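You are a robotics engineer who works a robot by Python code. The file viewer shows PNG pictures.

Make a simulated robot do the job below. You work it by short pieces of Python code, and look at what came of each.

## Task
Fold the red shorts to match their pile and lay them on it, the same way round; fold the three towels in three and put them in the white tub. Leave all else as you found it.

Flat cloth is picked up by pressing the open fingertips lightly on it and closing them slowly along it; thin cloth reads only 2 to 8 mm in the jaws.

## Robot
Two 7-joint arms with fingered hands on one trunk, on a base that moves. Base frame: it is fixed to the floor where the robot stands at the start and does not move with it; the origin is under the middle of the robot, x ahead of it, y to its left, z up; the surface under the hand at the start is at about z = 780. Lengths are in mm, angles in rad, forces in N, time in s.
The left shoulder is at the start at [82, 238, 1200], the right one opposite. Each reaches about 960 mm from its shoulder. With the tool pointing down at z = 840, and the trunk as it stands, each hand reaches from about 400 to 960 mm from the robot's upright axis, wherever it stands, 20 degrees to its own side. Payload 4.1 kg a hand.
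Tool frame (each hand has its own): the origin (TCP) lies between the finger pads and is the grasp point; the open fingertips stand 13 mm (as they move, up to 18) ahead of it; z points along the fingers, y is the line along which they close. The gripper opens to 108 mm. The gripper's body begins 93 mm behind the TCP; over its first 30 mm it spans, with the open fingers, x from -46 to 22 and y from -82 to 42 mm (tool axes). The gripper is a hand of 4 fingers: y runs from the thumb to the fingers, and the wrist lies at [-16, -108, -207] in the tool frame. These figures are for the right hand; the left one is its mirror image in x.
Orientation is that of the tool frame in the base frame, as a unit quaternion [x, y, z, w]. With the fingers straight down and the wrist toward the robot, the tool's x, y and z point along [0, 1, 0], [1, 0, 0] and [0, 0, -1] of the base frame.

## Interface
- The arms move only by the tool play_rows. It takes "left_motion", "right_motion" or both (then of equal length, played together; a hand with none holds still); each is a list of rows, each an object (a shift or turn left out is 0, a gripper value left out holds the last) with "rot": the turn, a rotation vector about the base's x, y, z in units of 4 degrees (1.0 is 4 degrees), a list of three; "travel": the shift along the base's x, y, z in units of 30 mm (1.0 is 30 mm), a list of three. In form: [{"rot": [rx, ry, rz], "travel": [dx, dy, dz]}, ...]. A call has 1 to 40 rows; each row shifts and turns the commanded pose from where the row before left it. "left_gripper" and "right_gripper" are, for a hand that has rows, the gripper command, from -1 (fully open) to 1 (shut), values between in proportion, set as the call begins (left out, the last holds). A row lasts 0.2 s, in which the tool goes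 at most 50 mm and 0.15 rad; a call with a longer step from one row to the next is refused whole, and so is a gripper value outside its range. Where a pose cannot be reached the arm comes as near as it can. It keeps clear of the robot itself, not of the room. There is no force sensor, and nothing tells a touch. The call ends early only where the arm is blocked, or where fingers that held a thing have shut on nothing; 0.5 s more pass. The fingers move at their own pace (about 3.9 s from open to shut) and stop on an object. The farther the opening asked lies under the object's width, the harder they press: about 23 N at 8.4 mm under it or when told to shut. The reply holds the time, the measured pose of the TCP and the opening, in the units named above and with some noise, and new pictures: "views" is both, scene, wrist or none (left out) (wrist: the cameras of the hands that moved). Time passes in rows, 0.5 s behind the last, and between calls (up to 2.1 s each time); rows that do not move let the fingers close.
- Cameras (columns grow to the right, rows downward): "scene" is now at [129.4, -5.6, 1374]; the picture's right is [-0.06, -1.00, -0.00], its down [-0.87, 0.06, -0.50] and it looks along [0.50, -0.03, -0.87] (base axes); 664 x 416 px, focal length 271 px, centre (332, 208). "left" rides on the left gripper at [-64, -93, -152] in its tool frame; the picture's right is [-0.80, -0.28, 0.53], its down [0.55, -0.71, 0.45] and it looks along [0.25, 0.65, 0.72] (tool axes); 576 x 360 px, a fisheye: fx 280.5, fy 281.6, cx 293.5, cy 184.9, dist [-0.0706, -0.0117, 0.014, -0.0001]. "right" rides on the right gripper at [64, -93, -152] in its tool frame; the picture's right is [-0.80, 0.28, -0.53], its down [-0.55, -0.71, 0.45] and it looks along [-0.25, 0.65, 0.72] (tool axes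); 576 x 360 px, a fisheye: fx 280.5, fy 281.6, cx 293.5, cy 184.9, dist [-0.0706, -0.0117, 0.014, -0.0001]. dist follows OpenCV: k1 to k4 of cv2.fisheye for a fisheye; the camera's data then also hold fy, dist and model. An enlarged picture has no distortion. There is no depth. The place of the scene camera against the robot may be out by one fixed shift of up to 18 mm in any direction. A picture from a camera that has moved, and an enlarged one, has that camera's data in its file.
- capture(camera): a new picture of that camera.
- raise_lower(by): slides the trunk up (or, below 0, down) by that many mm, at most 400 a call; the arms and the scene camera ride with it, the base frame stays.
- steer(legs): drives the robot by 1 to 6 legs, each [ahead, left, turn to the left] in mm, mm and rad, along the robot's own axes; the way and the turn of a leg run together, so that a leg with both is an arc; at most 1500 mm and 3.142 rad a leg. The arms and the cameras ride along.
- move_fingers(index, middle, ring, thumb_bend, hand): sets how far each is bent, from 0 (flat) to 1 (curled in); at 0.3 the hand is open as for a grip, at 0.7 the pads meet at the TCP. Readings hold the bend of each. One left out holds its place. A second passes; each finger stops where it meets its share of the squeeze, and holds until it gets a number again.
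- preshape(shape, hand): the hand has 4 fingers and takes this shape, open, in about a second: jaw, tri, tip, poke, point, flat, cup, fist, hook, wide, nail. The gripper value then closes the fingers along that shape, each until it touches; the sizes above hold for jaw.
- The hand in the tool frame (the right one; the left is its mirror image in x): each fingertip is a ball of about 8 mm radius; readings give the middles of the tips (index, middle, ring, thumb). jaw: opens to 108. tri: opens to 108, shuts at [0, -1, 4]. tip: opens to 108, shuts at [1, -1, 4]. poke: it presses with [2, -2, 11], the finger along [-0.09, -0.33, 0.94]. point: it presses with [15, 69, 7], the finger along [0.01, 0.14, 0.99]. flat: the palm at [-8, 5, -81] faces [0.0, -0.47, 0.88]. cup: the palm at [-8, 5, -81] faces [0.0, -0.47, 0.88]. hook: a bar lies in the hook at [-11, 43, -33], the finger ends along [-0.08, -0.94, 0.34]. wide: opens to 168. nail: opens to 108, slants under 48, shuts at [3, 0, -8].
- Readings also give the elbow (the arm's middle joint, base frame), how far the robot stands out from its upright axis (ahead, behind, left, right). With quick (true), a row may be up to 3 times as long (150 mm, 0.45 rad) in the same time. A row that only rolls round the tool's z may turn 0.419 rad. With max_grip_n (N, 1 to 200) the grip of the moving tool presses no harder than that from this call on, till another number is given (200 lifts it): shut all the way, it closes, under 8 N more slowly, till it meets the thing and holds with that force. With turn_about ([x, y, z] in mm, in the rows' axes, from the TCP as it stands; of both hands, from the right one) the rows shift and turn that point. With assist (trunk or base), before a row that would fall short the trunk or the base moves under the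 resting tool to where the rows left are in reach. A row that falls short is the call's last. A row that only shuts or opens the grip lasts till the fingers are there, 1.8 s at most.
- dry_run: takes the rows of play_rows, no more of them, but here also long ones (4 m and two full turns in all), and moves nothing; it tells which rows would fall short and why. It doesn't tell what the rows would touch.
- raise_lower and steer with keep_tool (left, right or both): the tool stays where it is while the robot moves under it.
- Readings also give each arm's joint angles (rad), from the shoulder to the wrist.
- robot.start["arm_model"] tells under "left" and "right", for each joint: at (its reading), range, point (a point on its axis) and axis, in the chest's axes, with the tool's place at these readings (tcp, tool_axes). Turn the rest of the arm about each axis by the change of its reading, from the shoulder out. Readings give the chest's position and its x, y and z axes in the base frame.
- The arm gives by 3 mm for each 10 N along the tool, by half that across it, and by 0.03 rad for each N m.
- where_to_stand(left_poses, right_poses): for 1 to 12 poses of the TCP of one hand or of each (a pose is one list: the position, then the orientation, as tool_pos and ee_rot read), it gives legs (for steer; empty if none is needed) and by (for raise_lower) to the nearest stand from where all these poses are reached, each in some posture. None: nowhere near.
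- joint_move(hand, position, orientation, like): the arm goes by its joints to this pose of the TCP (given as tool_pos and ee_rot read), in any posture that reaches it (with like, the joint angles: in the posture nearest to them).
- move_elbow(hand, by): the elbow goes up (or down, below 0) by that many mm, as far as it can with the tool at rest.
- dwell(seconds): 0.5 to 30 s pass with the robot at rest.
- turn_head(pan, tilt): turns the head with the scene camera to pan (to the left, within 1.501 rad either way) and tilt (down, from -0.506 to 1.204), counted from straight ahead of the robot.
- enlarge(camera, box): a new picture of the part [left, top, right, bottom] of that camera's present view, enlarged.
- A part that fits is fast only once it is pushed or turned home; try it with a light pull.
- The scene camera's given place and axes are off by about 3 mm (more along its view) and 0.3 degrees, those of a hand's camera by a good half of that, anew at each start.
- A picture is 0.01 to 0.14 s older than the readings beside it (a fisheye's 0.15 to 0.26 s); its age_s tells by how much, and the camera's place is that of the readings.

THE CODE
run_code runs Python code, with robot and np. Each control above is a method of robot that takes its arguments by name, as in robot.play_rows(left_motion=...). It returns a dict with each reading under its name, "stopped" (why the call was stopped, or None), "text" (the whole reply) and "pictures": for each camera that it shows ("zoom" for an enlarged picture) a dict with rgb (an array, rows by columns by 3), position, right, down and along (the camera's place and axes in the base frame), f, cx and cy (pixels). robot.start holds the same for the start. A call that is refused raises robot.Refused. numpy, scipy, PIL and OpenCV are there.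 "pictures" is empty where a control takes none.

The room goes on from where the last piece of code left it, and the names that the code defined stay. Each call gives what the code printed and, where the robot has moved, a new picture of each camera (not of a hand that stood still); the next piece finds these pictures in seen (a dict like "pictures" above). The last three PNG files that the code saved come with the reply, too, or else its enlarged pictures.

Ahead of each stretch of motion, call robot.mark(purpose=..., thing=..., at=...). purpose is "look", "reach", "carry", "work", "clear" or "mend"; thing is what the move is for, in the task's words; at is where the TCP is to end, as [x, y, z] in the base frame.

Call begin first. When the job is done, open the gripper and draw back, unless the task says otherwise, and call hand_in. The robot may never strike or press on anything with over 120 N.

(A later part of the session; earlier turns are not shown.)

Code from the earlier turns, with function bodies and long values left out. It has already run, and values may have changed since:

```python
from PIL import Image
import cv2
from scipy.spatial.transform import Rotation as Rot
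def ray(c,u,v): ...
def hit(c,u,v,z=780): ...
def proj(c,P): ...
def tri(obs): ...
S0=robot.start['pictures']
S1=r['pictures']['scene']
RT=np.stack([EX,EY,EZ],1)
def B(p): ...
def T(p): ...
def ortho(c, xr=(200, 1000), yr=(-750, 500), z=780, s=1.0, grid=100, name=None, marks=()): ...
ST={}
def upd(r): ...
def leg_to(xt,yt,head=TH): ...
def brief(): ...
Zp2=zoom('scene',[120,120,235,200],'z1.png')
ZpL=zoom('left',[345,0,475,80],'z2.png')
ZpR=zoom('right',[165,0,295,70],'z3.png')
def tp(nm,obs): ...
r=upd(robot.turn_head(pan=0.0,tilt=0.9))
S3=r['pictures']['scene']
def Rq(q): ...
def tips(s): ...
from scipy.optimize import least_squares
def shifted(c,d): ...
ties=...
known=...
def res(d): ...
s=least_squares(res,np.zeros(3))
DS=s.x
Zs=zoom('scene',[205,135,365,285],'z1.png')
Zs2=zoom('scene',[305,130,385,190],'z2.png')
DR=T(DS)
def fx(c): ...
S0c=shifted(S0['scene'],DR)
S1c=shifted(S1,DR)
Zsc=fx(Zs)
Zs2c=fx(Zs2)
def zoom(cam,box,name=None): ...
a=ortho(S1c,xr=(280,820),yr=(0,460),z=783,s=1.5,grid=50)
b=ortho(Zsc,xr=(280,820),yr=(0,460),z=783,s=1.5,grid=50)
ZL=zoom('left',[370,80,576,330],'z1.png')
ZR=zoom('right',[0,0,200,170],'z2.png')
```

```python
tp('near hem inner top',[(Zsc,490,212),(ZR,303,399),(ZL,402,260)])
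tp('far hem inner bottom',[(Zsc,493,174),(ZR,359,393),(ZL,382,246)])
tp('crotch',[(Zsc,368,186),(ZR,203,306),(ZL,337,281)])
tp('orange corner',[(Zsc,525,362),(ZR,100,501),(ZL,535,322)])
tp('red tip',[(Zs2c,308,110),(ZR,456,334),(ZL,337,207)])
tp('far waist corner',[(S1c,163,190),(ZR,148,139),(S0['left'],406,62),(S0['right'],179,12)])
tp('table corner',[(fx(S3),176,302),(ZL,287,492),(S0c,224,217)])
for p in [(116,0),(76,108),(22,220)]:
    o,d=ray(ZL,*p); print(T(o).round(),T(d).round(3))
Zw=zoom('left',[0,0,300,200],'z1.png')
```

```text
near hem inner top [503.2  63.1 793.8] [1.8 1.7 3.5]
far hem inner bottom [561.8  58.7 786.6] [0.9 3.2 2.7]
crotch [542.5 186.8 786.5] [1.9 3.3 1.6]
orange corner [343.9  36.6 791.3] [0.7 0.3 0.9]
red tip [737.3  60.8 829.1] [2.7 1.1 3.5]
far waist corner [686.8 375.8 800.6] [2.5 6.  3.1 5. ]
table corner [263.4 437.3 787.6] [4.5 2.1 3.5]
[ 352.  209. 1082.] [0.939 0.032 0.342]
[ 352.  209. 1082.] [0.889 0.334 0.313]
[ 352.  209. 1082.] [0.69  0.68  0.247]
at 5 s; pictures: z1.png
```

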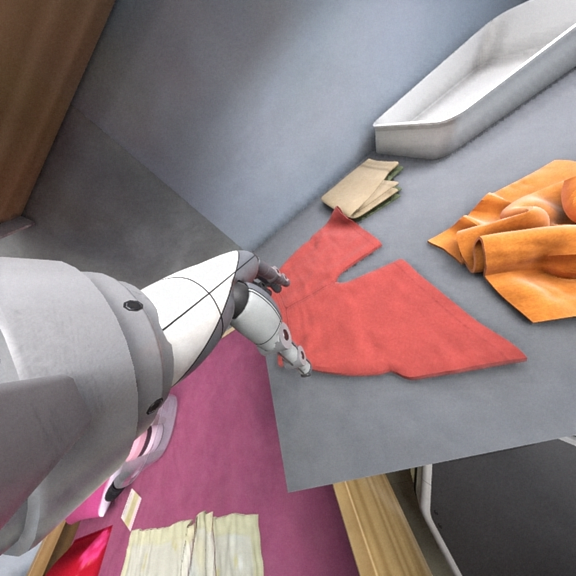

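```python
from scipy.interpolate import PchipInterpolator, CubicSpline
R0=np.array([[0,1,0],[1,0,0],[0,0,-1.]]).T
def Rof(yaw,tilt,roll=0):
    return RT@Rot.from_euler('ZYX',[yaw,-tilt,roll],degrees=True).as_matrix()@R0
def ang_of(R):
    e=Rot.from_matrix(RT.T@R@R0.T).as_euler('ZYX',degrees=True); return np.array([e[0],-e[1],e[2]])
def meas(s): return np.r_[T(ST[s+'_tool_pos']),ang_of(Rq(ST[s+'_ee_rot']))]
CMD={}
def sync(*hands):
    for s in hands or ('left','right'): CMD[s]=meas(s)
sync(); print(CMD)
def P6(p):
    p=list(p); return np.array(p+[0]*(6-len(p)),float)
def curve(start,wps,knots=None,smooth=True):
    W=np.array([start]+[P6(w) for w in wps])
    if knots is None:
        d=np.linalg.norm(np.diff(W[:,:3],axis=0),axis=1)+2.0*np.linalg.norm(np.diff(W[:,3:],axis=0),axis=1)+1e-3
        knots=np.r_[0,np.cumsum(d)]
    knots=np.array(knots,float); knots=knots/knots[-1]
    return PchipInterpolator(knots,W,axis=0)
def ease(n,a=0.25,b=0.3):
    t=(np.arange(n)+0.5)/n
    v=np.minimum(1,np.minimum(t/a if a else 1+0*t,(1-t)/b if b else 1+0*t)); v=0.15+0.85*v
    return np.cumsum(v)/v.sum()
def rows_of(start,poses):
    rows=[]; p=start
    for q in poses:
        dr=Rot.from_matrix(Rof(*q[3:])@Rof(*p[3:]).T).as_rotvec()
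        rows.append({'rot':(np.degrees(dr)/4).tolist(),'travel':(B(q[:3]-p[:3])/30).tolist()}); p=q
    return rows
def mx(rows): return max(np.linalg.norm(r['travel'])*30 for r in rows),max(np.radians(np.linalg.norm(r['rot'])*4) for r in rows)
def plan(L=None,R=None,n=None,v=35,knots=None,a=0.25,b=0.3,start=None):
    st=start or CMD
    cs={s:curve(st[s],w,knots) for s,w in(('left',L),('right',R)) if w is not None}
    nn=n or 2
    while True:
        u=ease(nn,a,b); poses={s:c(u) for s,c in cs.items()}
        m=[mx(rows_of(st[s],p)) for s,p in poses.items()]
        if (n and max(x[0] for x in m)<49 and max(x[1] for x in m)<0.147) or (max(x[0] for x in m)<=v and max(x[1] for x in m)<=0.14): break
        nn+=1
    return poses
def gval(w): return float(np.clip(1-w/54,-1,1))
LOG=[]
def play(poses,gl=None,gr=None,views='none',quiet=False,**kw):
    n=len(next(iter(poses.values())))
    for i in range(0,n,40):
        args={s+'_motion':rows_of(CMD[s],p[i:i+40]) for s,p in poses.items()}
        if i==0:
            if gl is not None: args['left_gripper']=gval(gl)
            if gr is not None: args['right_gripper']=gval(gr)
        if views!='none' and i+40>=n: args['views']=views
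        r=upd(robot.play_rows(**args,**kw))
        for s,p in poses.items(): CMD[s]=np.array(p[i:i+40][-1])
        if r['stopped']: print('STOPPED',r['stopped']); print(r['text'][:600]); break
    for s in poses: LOG.append((s,ST[s+'_grip_width'],ST[s+'_fingertips'],ST[s+'_shape']))
    if not quiet:
        for s in poses: print(s,'n',n,'t',ST['time'],'cmd',CMD[s].round(1),'err',(meas(s)-CMD[s]).round(1),'w',ST[s+'_grip_width'],'tips',ST[s+'_fingertips'])
    return r
def dry(L=None,R=None,show=True):
    args={}
    for s,w in(('left',L),('right',R)):
        if w is not None: args[s+'_motion']=rows_of(CMD[s],[P6(x) for x in w])
    r=robot.dry_run(**args)
    if show: print(r['text'])
    return r
def mark(purpose,thing,at): robot.mark(purpose=purpose,thing=thing,at=[round(float(x),1) for x in B(at[:3])])
dry(L=[(660,358,850),(660,358,800),(554,365,900,0,15),(448,372,815,0,30),(400,372,850,0,30)],
    R=[(720,105,870),(720,105,800),(538,117,950,0,15),(356,129,815,0,30),(320,129,850,0,30)])
```

```text
{'left': array([ 4.45000808e+02,  2.73367027e+02,  9.30300000e+02,  7.11315060e-02,
       -1.00412280e-01,  5.52497445e-02]), 'right': array([ 3.72971172e+02, -2.57910925e+02,  8.98200000e+02,  7.11315060e-02,
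       -1.00412280e-01,  5.52497445e-02])}
every row is in reach
left fingertips at the last pose, as now bent (base frame): [[578.0, 63.0, 878.0], [589.0, 79.0, 878.0], [597.0, 95.0, 882.0], [497.0, 134.0, 819.0]]
right fingertips at the last pose, as now bent (base frame): [[390.0, -84.0, 878.0], [380.0, -100.0, 879.0], [369.0, -114.0, 882.0], [291.0, -40.0, 819.0]]
at 5 s; pictures: scene
```

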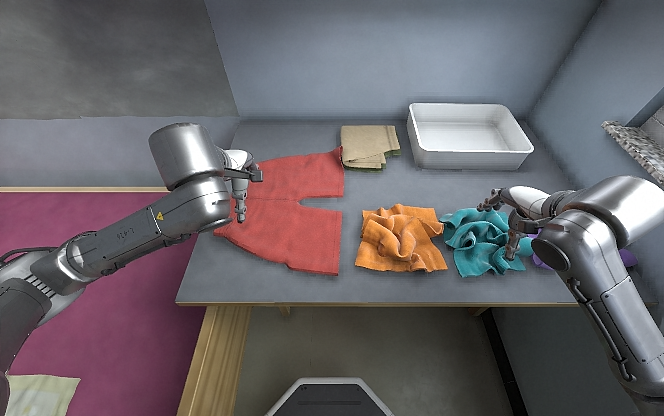

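```python
for s in CMD: CMD[s][3:]=0
mark('reach','the far edge of the red shorts',(722,108,800))
p=plan(L=[(560,325,915),(650,356,865),(660,358,835)],R=[(550,-60,925),(700,95,885),(722,108,845)],v=42,knots=[0,0.48,0.88,1])
r=play(p,gl=45,gr=45); brief()
```

```text
left n 20 t 10.4 cmd [660. 358. 835.   0.   0.   0.] err [-0.8  0.2  1.1  0.1 -0.1  0.1] w 45.6 tips [[-8.7, 30.2, 4.0], [10.6, 30.0, 4.3], [27.3, 31.3, -0.5], [3.4, -30.9, 2.5]]
right n 20 t 10.4 cmd [722. 108. 845.   0.   0.   0.] err [-0.7  0.2  1.5  0.1 -0.1  0.1] w 45.2 tips [[9.3, 30.6, 3.5], [-9.5, 30.3, 4.4], [-27.0, 31.2, 0.3], [-2.1, -30.8, 3.4]]
t 10.4 stopped None base(T) [-88. 102.] head -0.002 chest z 1196.2
left T [659.2 358.2 836.1] w 45.6 elbow [251. 537. 996.] q [0.726, 0.691, -0.724, 1.585, 0.529, -1.227, 0.813]
right T [721.3 108.2 846.5] w 45.2 elbow [ 329.  -98. 1015.] q [1.028, 0.119, -0.763, 1.019, 0.304, -1.243, 0.892]
at 10 s; pictures: scene, right, left
```

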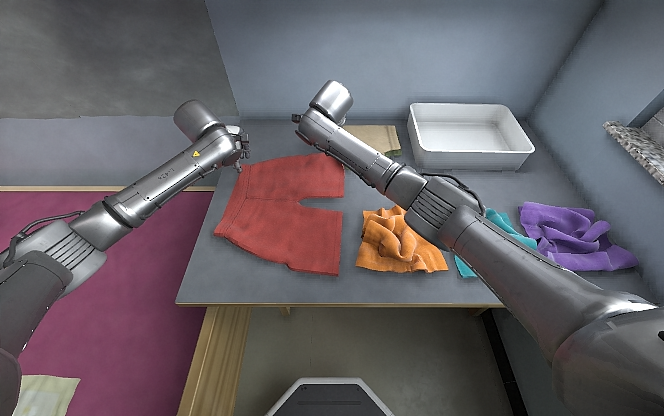

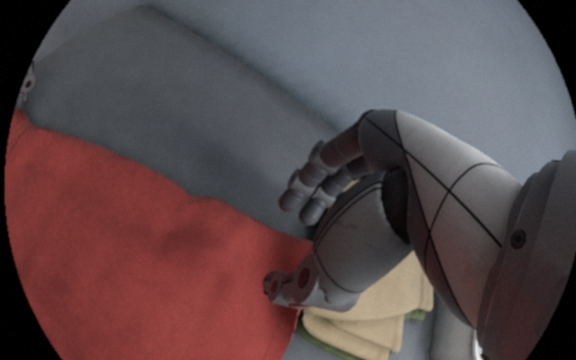

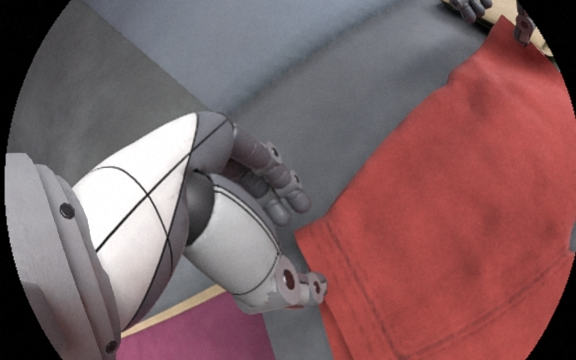

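```python
def tipsT(s): return np.array([T(p) for p in tips(s)])
def cap(cam):
    c=robot.capture(camera=cam)['pictures'][cam]
    return fx(c) if cam=='scene' else c
cl=seen['left']; cr=seen['right']
a=ortho(cl,xr=(560,780),yr=(260,460),z=792,s=3,grid=20,marks=tipsT('left'))
b=ortho(cr,xr=(600,820),yr=(20,220),z=792,s=3,grid=20,marks=tipsT('right'))
Image.fromarray(np.hstack([a,b])).save('o1.png')
Zpur=zoom('scene',[505,190,645,280],'z1.png')
Zsh=zoom('scene',[200,140,360,285],'z2.png')
tp('far waist corner',[(cl,296,232),(ZR,148,139),(S0['left'],406,62)])
tp('notch',[(cl,449,80),(cr,192,196)])
```

```text
far waist corner [682.8 373.9 802.6] [5.7 3.8 2.3]
notch [732.  178.  803.4] [1.9 1.9]
at 10 s; pictures: o1.png, z1.png, z2.png
```

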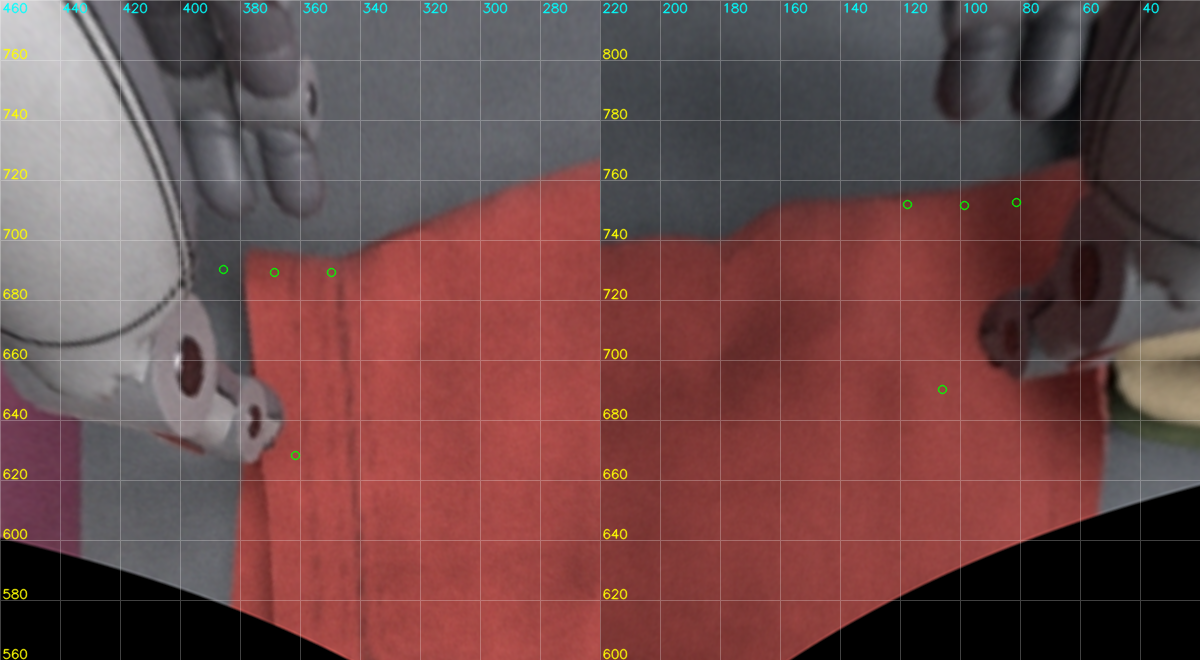

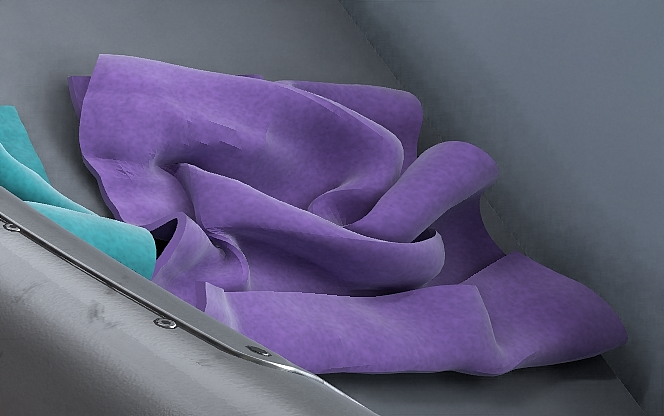

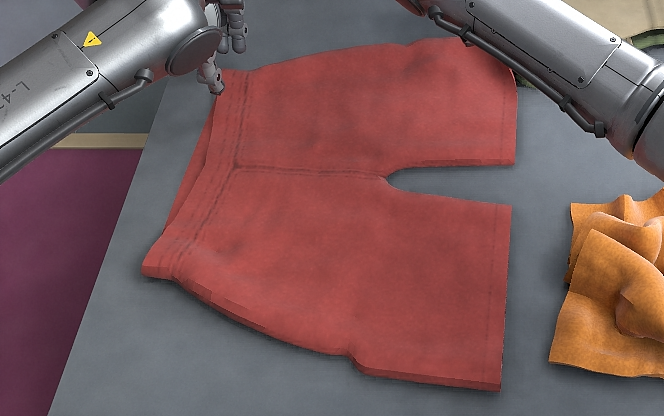

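```python
p=plan(L=[(664,350,815),(665,349,796)],R=[(722,110,818),(722,110,796)],n=6,a=0.1,b=0.7,knots=[0,0.55,1])
r=play(p)
print(ST['left_bend'],ST['right_bend'])
```

```text
left n 6 t 12.0 cmd [665. 349. 796.   0.   0.   0.] err [-0.8  0.   1.2  0.1 -0.1  0.1] w 45.6 tips [[-8.7, 30.2, 4.0], [10.6, 30.0, 4.3], [27.3, 31.3, -0.5], [3.4, -30.9, 2.5]]
right n 6 t 12.0 cmd [722. 110. 796.   0.   0.   0.] err [-0.8  0.7  2.   0.1 -0.1  0.1] w 45.2 tips [[9.3, 30.6, 3.5], [-9.5, 30.3, 4.4], [-27.0, 31.2, 0.3], [-2.1, -30.8, 3.4]]
[0.53, 0.53, 0.53, 0.53] [0.54, 0.54, 0.53, 0.53]
at 12 s; pictures: scene, right, left
```

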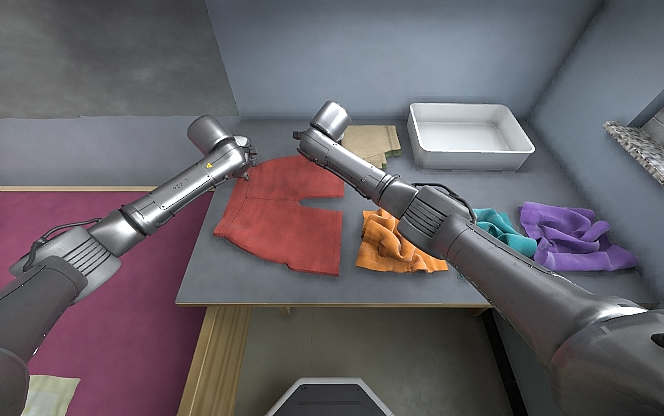

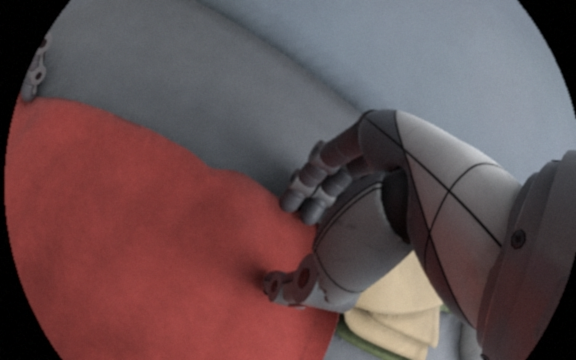

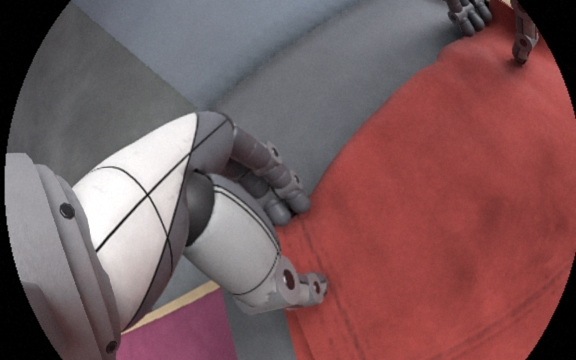

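```python
p=plan(L=[(665,349,791)],R=[(722,110,790.5)],n=2)
r=play(p)
print(ST['left_bend'],ST['right_bend'])
a=zoom('left',[250,170,370,320]); b=zoom('right',[220,170,340,320])
Image.fromarray(np.hstack([a['rgb'],b['rgb']])).save('z1.png')
```

```text
left n 2 t 12.9 cmd [665. 349. 791.   0.   0.   0.] err [-0.6 -0.   3.4  0.1 -0.   0. ] w 45.6 tips [[-8.7, 30.2, 4.0], [10.6, 30.0, 4.3], [27.3, 31.3, -0.5], [3.4, -30.9, 2.5]]
right n 2 t 12.9 cmd [722.  110.  790.5   0.    0.    0. ] err [-0.7  0.4  3.8  0.1 -0.   0. ] w 45.6 tips [[9.3, 30.6, 3.5], [-9.5, 30.3, 4.4], [-27.0, 31.2, 0.3], [-2.1, -30.8, 3.4]]
[0.53, 0.54, 0.53, 0.53] [0.53, 0.54, 0.53, 0.53]
at 13 s; pictures: scene, right, z1.png
```

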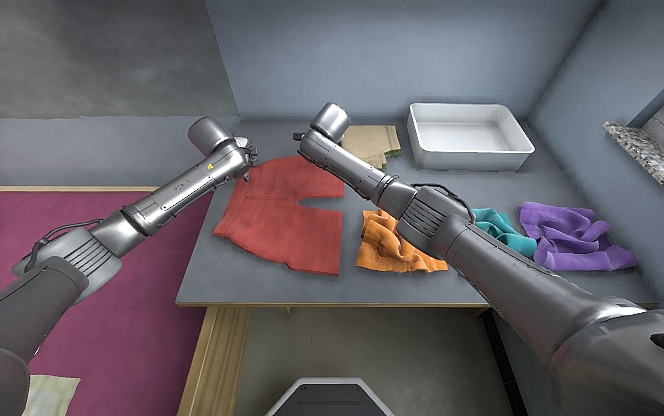

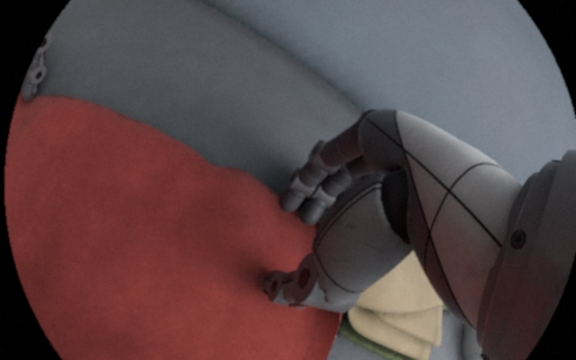

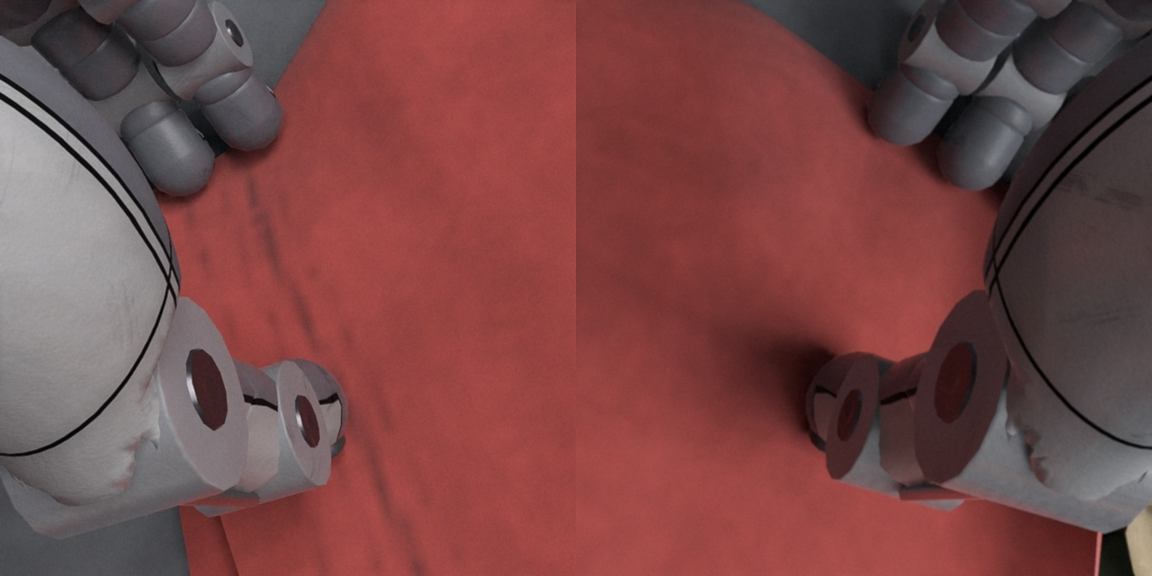

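```python
mark('work','pinch the far edge of the red shorts',(722,110,792))
p=plan(L=[(665,349,792)],R=[(722,110,791.5)],n=10)
r=play(p,gl=0,gr=0)
print(ST['left_bend'],ST['right_bend'])
a=zoom('left',[240,160,380,320]); b=zoom('right',[210,160,350,320])
Image.fromarray(np.hstack([a['rgb'],b['rgb']])).save('z1.png')
```

```text
left n 10 t 17.4 cmd [665. 349. 792.   0.   0.   0.] err [-1.  -0.1  2.9  0.1 -0.1 -0.1] w 0.0 tips [[-8.9, 1.0, 4.8], [8.2, 1.6, 4.3], [26.8, 0.7, 0.3], [0.0, -15.0, 3.1]]
right n 10 t 17.4 cmd [722.  110.  791.5   0.    0.    0. ] err [-1.3  0.9  3.1  0.1 -0.1  0.1] w 0.0 tips [[8.0, 1.4, 3.8], [-13.6, 0.8, 4.0], [-26.8, 0.5, 0.6], [-0.7, -13.4, 3.0]]
[0.7, 0.71, 0.72, 0.65] [0.71, 0.72, 0.72, 0.65]
at 17 s; pictures: scene, right, left, z1.png
```

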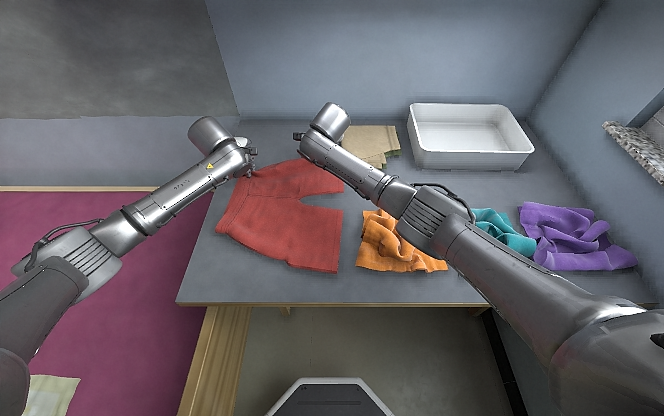

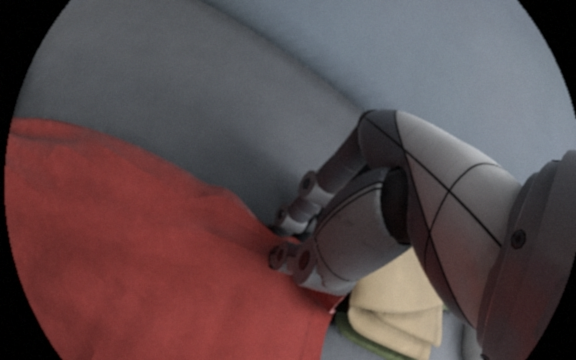

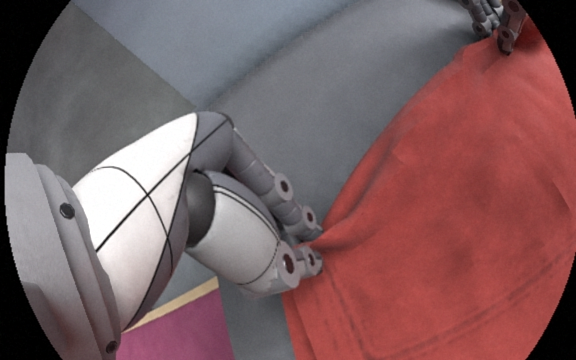

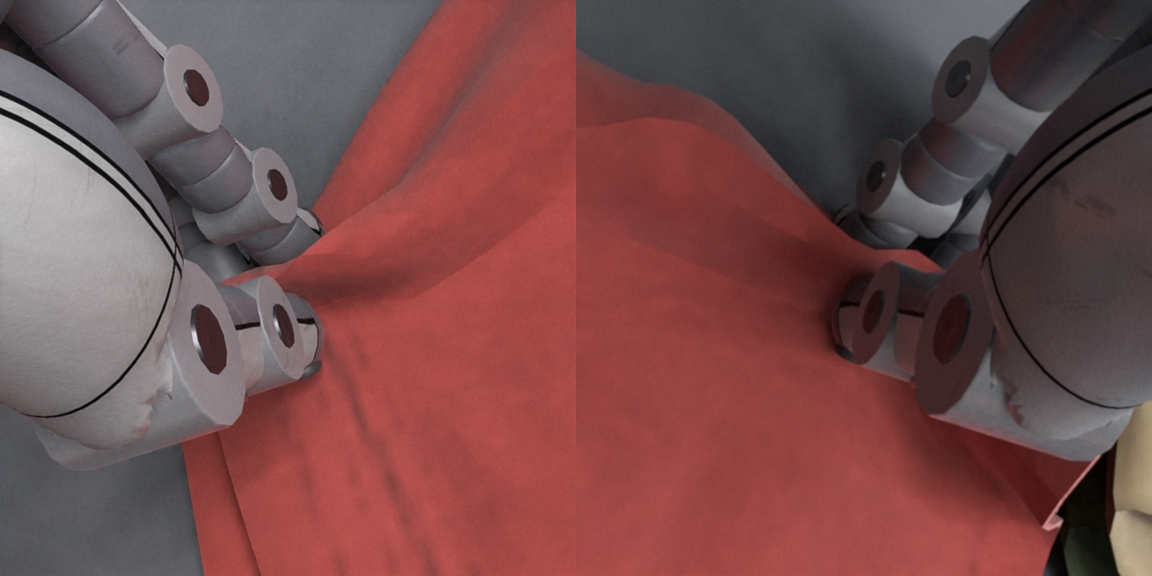

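```python
Zsh=zoom('scene',[200,140,360,285])
ortho(Zsh,xr=(280,820),yr=(0,460),z=795,s=1.5,grid=50,name='o1.png')
mark('work','fold the red shorts leg on leg',(370,130,815))
p=plan(L=[(655,350,830,0,0),(615,354,872,0,5),(565,358,888,0,12)],R=[(712,111,845,0,0),(650,115,915,0,5),(555,121,942,0,12)],v=24,knots=[0,0.25,0.62,1],b=0.15)
r=play(p)
```

```text
left n 14 t 20.7 cmd [565. 358. 888.   0.  12.   0.] err [-1.1 -0.1  1.5  0.   0.1 -0.2] w 0.0 tips [[-8.9, 1.0, 4.8], [7.5, 2.1, 5.4], [26.8, 0.7, 0.3], [0.0, -15.0, 3.1]]
right n 14 t 20.7 cmd [555. 121. 942.   0.  12.   0.] err [-1.4  0.5  1.8 -0.  -0.1  0.2] w 0.0 tips [[8.0, 1.4, 3.8], [-13.6, 0.8, 4.0], [-26.8, 0.5, 0.6], [-0.3, -12.7, 3.1]]
at 21 s; pictures: scene, right, left, o1.png
```

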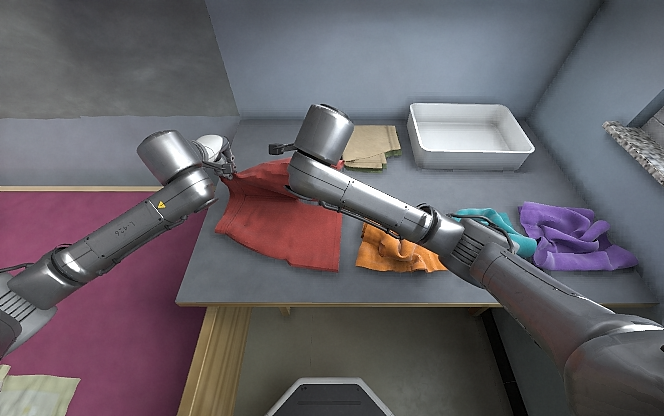

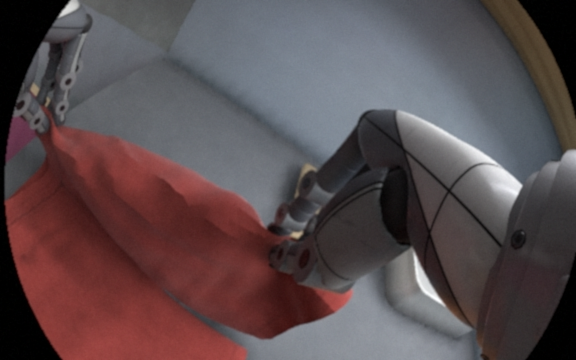

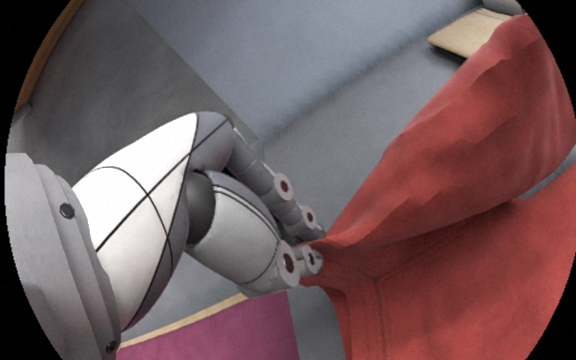

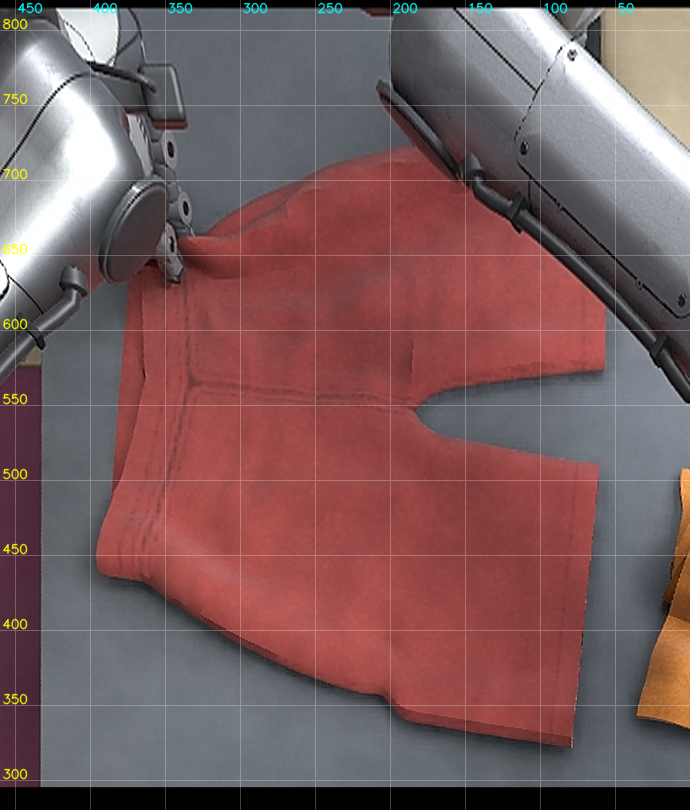

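```python
dry(L=[(510,362,868,0,25),(476,365,822,0,35),(420,365,850,0,35)],R=[(440,132,905,0,25),(373,139,822,0,35),(320,139,850,0,35)])
p=plan(L=[(515,362,872,0,24),(486,364,842,0,32),(476,365,821,0,35)],R=[(455,131,912,0,24),(392,137,858,0,32),(373,139,821,0,35)],v=24,knots=[0,0.45,0.8,1],a=0.1,b=0.4)
r=play(p); brief()
Zsh=zoom('scene',[200,140,360,285],'z1.png')
```

```text
every row is in reach
left fingertips at the last pose, as now bent (base frame): [[547.0, 74.0, 848.0], [557.0, 87.0, 848.0], [564.0, 106.0, 851.0], [540.0, 89.0, 840.0]]
right fingertips at the last pose, as now bent (base frame): [[351.0, -48.0, 849.0], [339.0, -66.0, 848.0], [330.0, -76.0, 851.0], [337.0, -49.0, 842.0]]
left n 14 t 24.8 cmd [476. 365. 821.   0.  35.   0.] err [-1.4 -0.8  1.2  0.2  0.  -0.2] w 0.0 tips [[-8.9, 0.4, 4.2], [7.1, 2.7, 5.0], [26.8, 0.7, 0.3], [0.0, -15.0, 3.1]]
right n 14 t 24.8 cmd [373. 139. 821.   0.  35.   0.] err [-1.7  0.6  2.  -0.2  0.1  0. ] w 0.0 tips [[9.3, 1.7, 4.4], [-13.7, 1.2, 4.3], [-26.8, 0.5, 0.6], [0.3, -11.0, 2.9]]
t 24.8 stopped None base(T) [-88. 102.] head -0.002 chest z 1196.0
left T [474.6 364.2 822.2] w 0.0 elbow [ -5. 571. 889.] q [-0.026, 0.691, -0.607, 2.072, -0.571, -0.822, 1.216]
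right T [371.3 139.6 823. ] w 0.0 elbow [ 165. -204.  864.] q [0.471, 0.293, -1.491, 1.972, -0.794, -1.712, 1.513]
at 25 s; pictures: scene, right, left, z1.png
```

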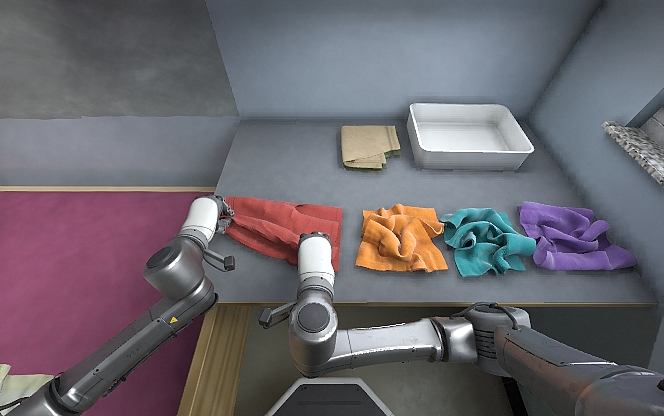

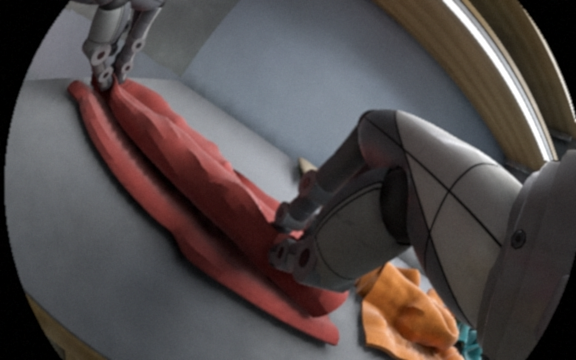

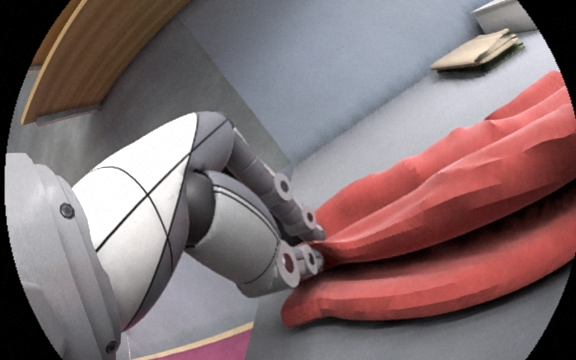

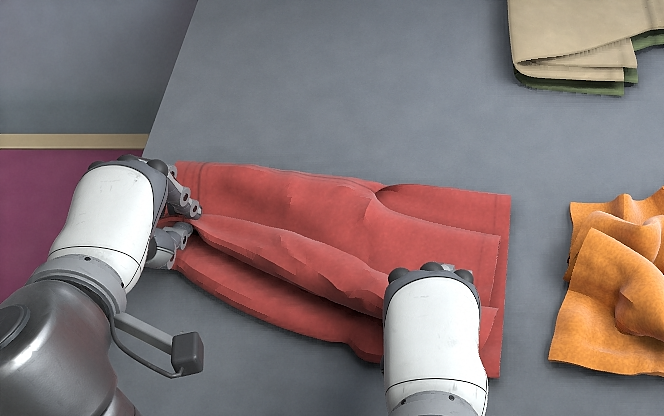

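```python
ortho(Zsh,xr=(280,640),yr=(0,460),z=803,s=2,grid=50,name='o1.png')
a=zoom('left',[260,150,460,350]); b=zoom('right',[180,170,380,360])
Image.fromarray(np.hstack([a['rgb'],b['rgb']])).save('z1.png')
```

```text
at 25 s; pictures: o1.png, z1.png
```

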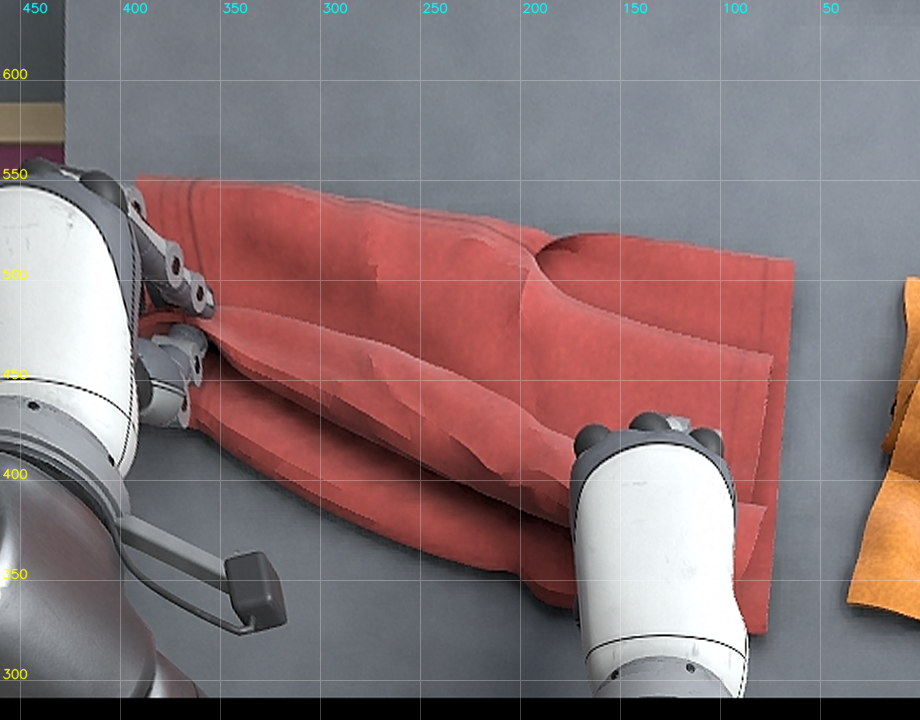

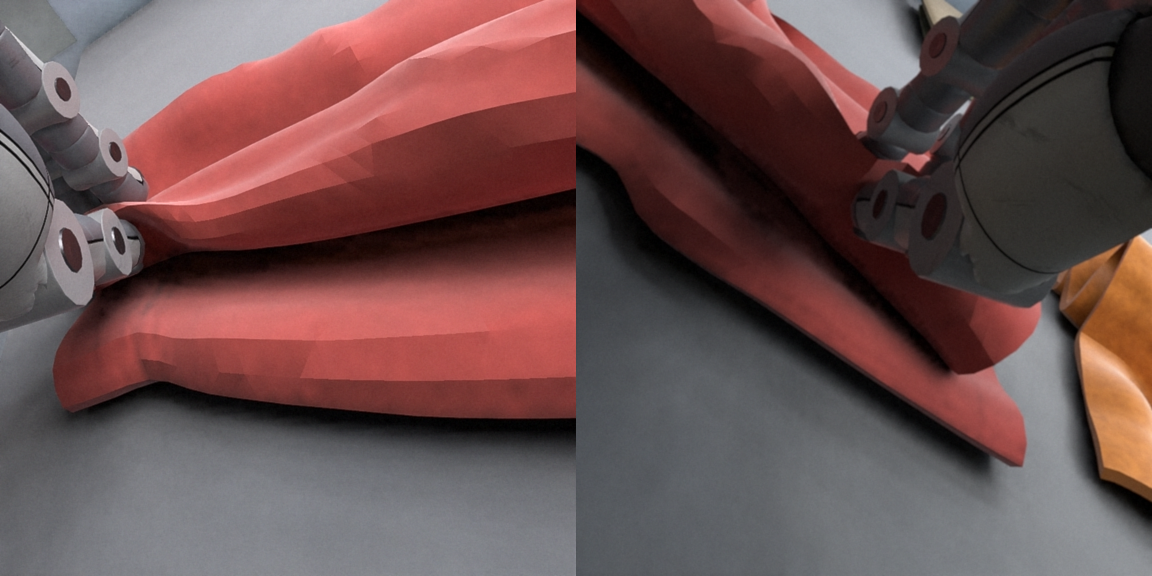

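```python
mark('mend','the top leg of the red shorts',(505,126,935))
p=plan(L=[(492,364,848,0,32),(520,362,868,0,25)],R=[(415,136,895,0,32),(505,126,935,0,25)],v=26,knots=[0,0.48,1])
r=play(p); brief()
Zsh=zoom('scene',[200,140,360,285],'z1.png')
```

```text
left n 10 t 27.3 cmd [520. 362. 868.   0.  25.   0.] err [-0.6 -0.4  1.2 -0.1 -0.  -0.1] w 0.0 tips [[-8.9, 0.4, 4.2], [7.1, 2.7, 5.0], [26.8, 0.7, 0.3], [0.0, -15.0, 3.1]]
right n 10 t 27.3 cmd [505. 126. 935.   0.  25.   0.] err [-0.5 -0.1  1.6  0.1  0.2 -0.2] w 0.0 tips [[9.3, 1.7, 4.4], [-13.7, 1.2, 4.3], [-26.8, 0.5, 0.6], [0.3, -11.0, 2.9]]
t 27.3 stopped None base(T) [-88. 102.] head -0.002 chest z 1195.7
left T [519.4 361.6 869.2] w 0.0 elbow [ 90. 599. 931.] q [0.237, 0.801, -0.656, 2.154, -0.133, -1.108, 1.087]
right T [504.5 125.9 936.6] w 0.0 elbow [ 257. -184.  926.] q [0.719, 0.283, -1.08, 2.026, -0.281, -1.724, 1.23]
at 27 s; pictures: scene, right, left, z1.png
```

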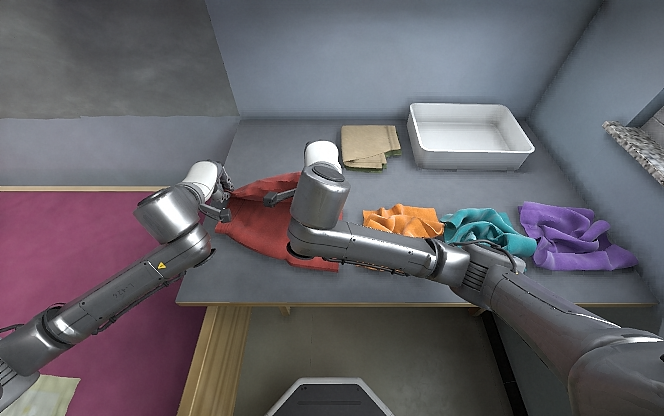

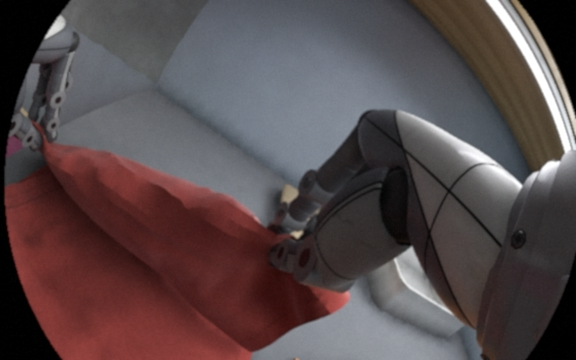

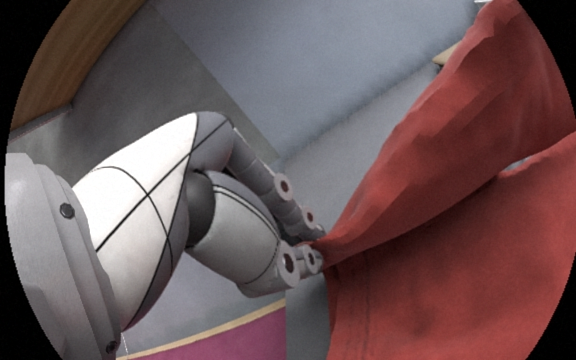

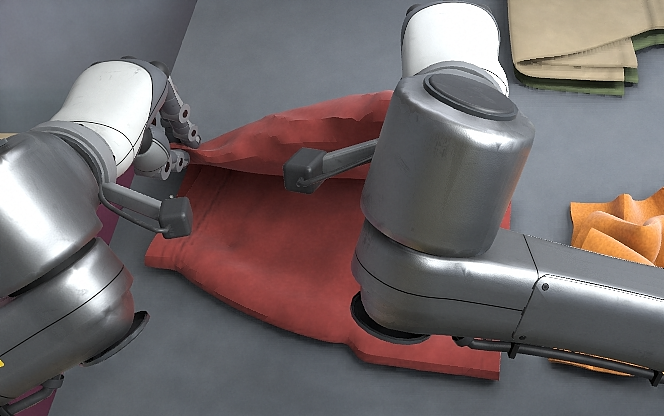

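```python
cr=seen['right']; cl=seen['left']
a=zoom('right',[130,220,370,360]); b=zoom('left',[430,90,576,240])
Image.fromarray(a['rgb']).save('z1.png');Image.fromarray(b['rgb']).save('z2.png')
print(T(hit(cr,250,351,795)),T(hit(cr,250,351,810)),T(hit(cr,152,272,795)))
for P in [(510,64,793),(520,130,793),(547,186,793)]:
    print(P,proj(cr,B(P)).round(),proj(cl,B(P)).round(),proj(a,B(P)).round(),proj(b,B(P)).round())
```

```text
[495.4425202   69.99306964 795.        ] [486.63572722  77.54475255 810.        ] [528.36137355 194.99928021 795.        ]
(510, 64, 793) [255. 343.] [581. 116.] [338. 348.] [579. 371.]
(520, 130, 793) [203. 311.] [548. 145.] [238. 281.] [425. 435.]
(547, 186, 793) [165. 266.] [499. 166.] [165. 193.] [307. 467.]
at 27 s; pictures: z1.png, z2.png
```

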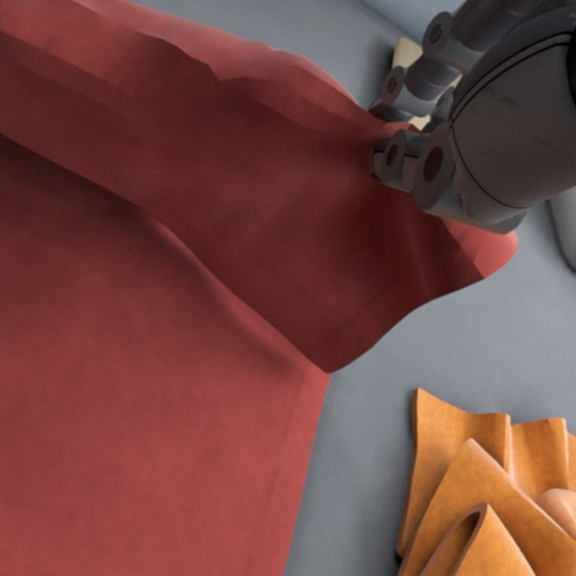

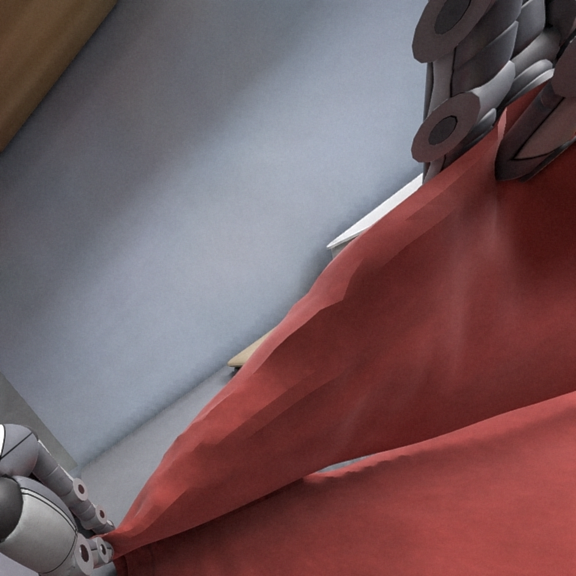

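```python
mark('work','fold the red shorts leg on leg',(378,138,821))
p=plan(L=[(532,361,866,0,27),(520,362,850,0,31),(482,365,821,0,38)],R=[(527,123,934,0,27),(490,127,893,0,31),(378,138,821,0,38)],v=20,knots=[0,0.17,0.42,1],a=0.1,b=0.25)
r=play(p); brief()
Zsh=zoom('scene',[200,140,360,285])
ortho(Zsh,xr=(280,640),yr=(0,460),z=803,s=2,grid=50,name='o1.png')
```

```text
left n 17 t 31.4 cmd [482. 365. 821.   0.  38.   0.] err [-1.6 -0.9  0.9  0.2 -0.3 -0.5] w 0.0 tips [[-8.9, 0.4, 4.2], [7.1, 2.7, 5.0], [26.8, 0.7, 0.3], [0.0, -15.0, 3.1]]
right n 17 t 31.4 cmd [378. 138. 821.   0.  38.   0.] err [-1.7  1.2  1.5  0.  -0.3  0. ] w 0.0 tips [[9.3, 1.7, 4.4], [-13.7, 1.2, 4.3], [-26.8, 0.5, 0.6], [0.5, -10.0, 1.8]]
t 31.4 stopped None base(T) [-88. 102.] head -0.002 chest z 1195.7
left T [480.4 364.1 821.9] w 0.0 elbow [-10. 566. 884.] q [-0.04, 0.668, -0.586, 2.032, -0.648, -0.756, 1.265]
right T [376.3 139.2 822.5] w 0.0 elbow [ 153. -205.  858.] q [0.436, 0.291, -1.463, 1.941, -0.864, -1.655, 1.504]
at 31 s; pictures: scene, right, left, o1.png
```

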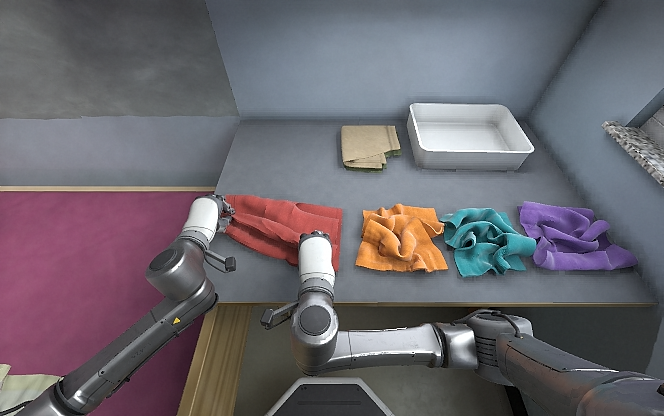

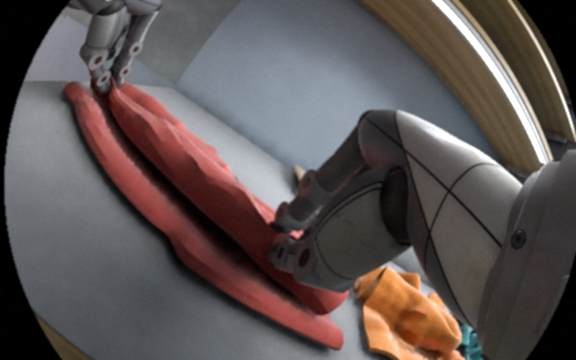

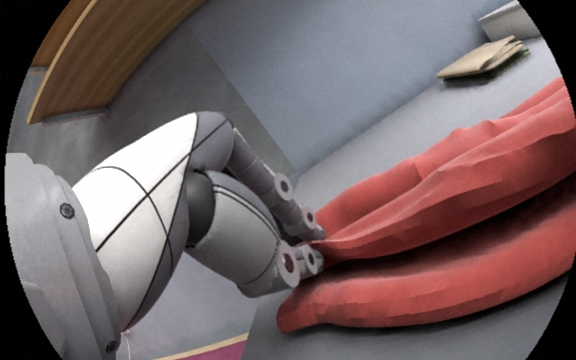

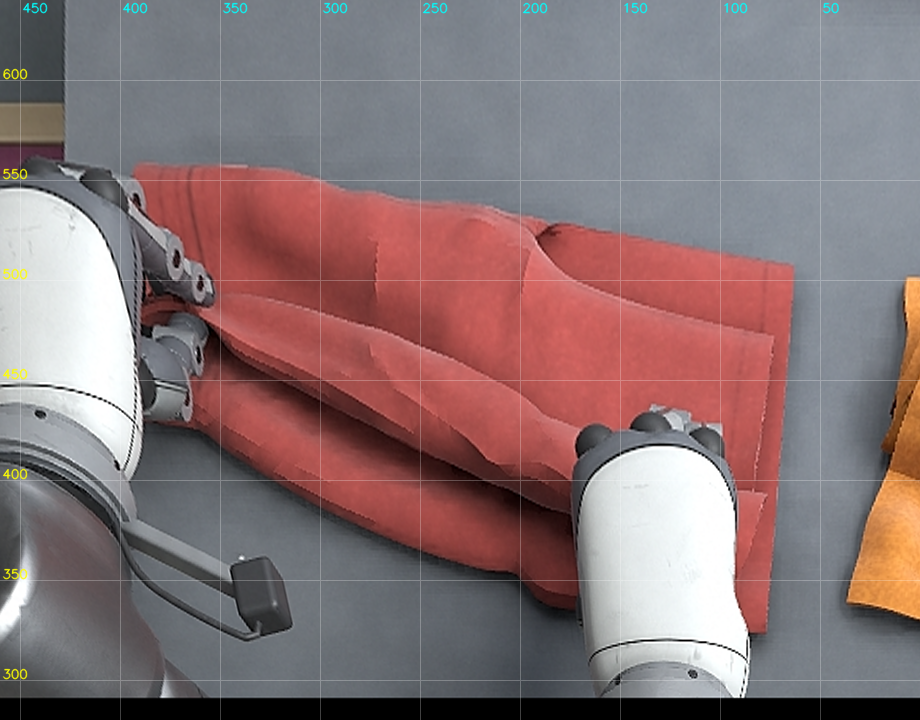

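```python
mark('work','line up the legs of the red shorts',(410,136,822))
p=plan(L=[(488,365,821,0,38)],R=[(412,135,822,0,38)],v=12)
r=play(p)
Zsh=zoom('scene',[200,140,360,285])
ortho(Zsh,xr=(280,640),yr=(0,460),z=803,s=2,grid=50,name='o1.png')
```

```text
left n 4 t 33.4 cmd [488. 365. 821.   0.  38.   0.] err [-1.2 -0.4  0.5  0.2 -0.2 -0.3] w 0.0 tips [[-8.7, 1.4, 4.2], [7.1, 2.7, 5.0], [26.8, 0.7, 0.3], [0.0, -15.0, 3.1]]
right n 4 t 33.4 cmd [412. 135. 822.   0.  38.   0.] err [-1.3  0.7  1.2  0.2  0.  -0.2] w 0.0 tips [[9.3, 1.7, 4.4], [-13.7, 1.2, 4.3], [-26.8, 0.5, 0.6], [0.5, -10.0, 1.8]]
at 33 s; pictures: scene, right, left, o1.png
```

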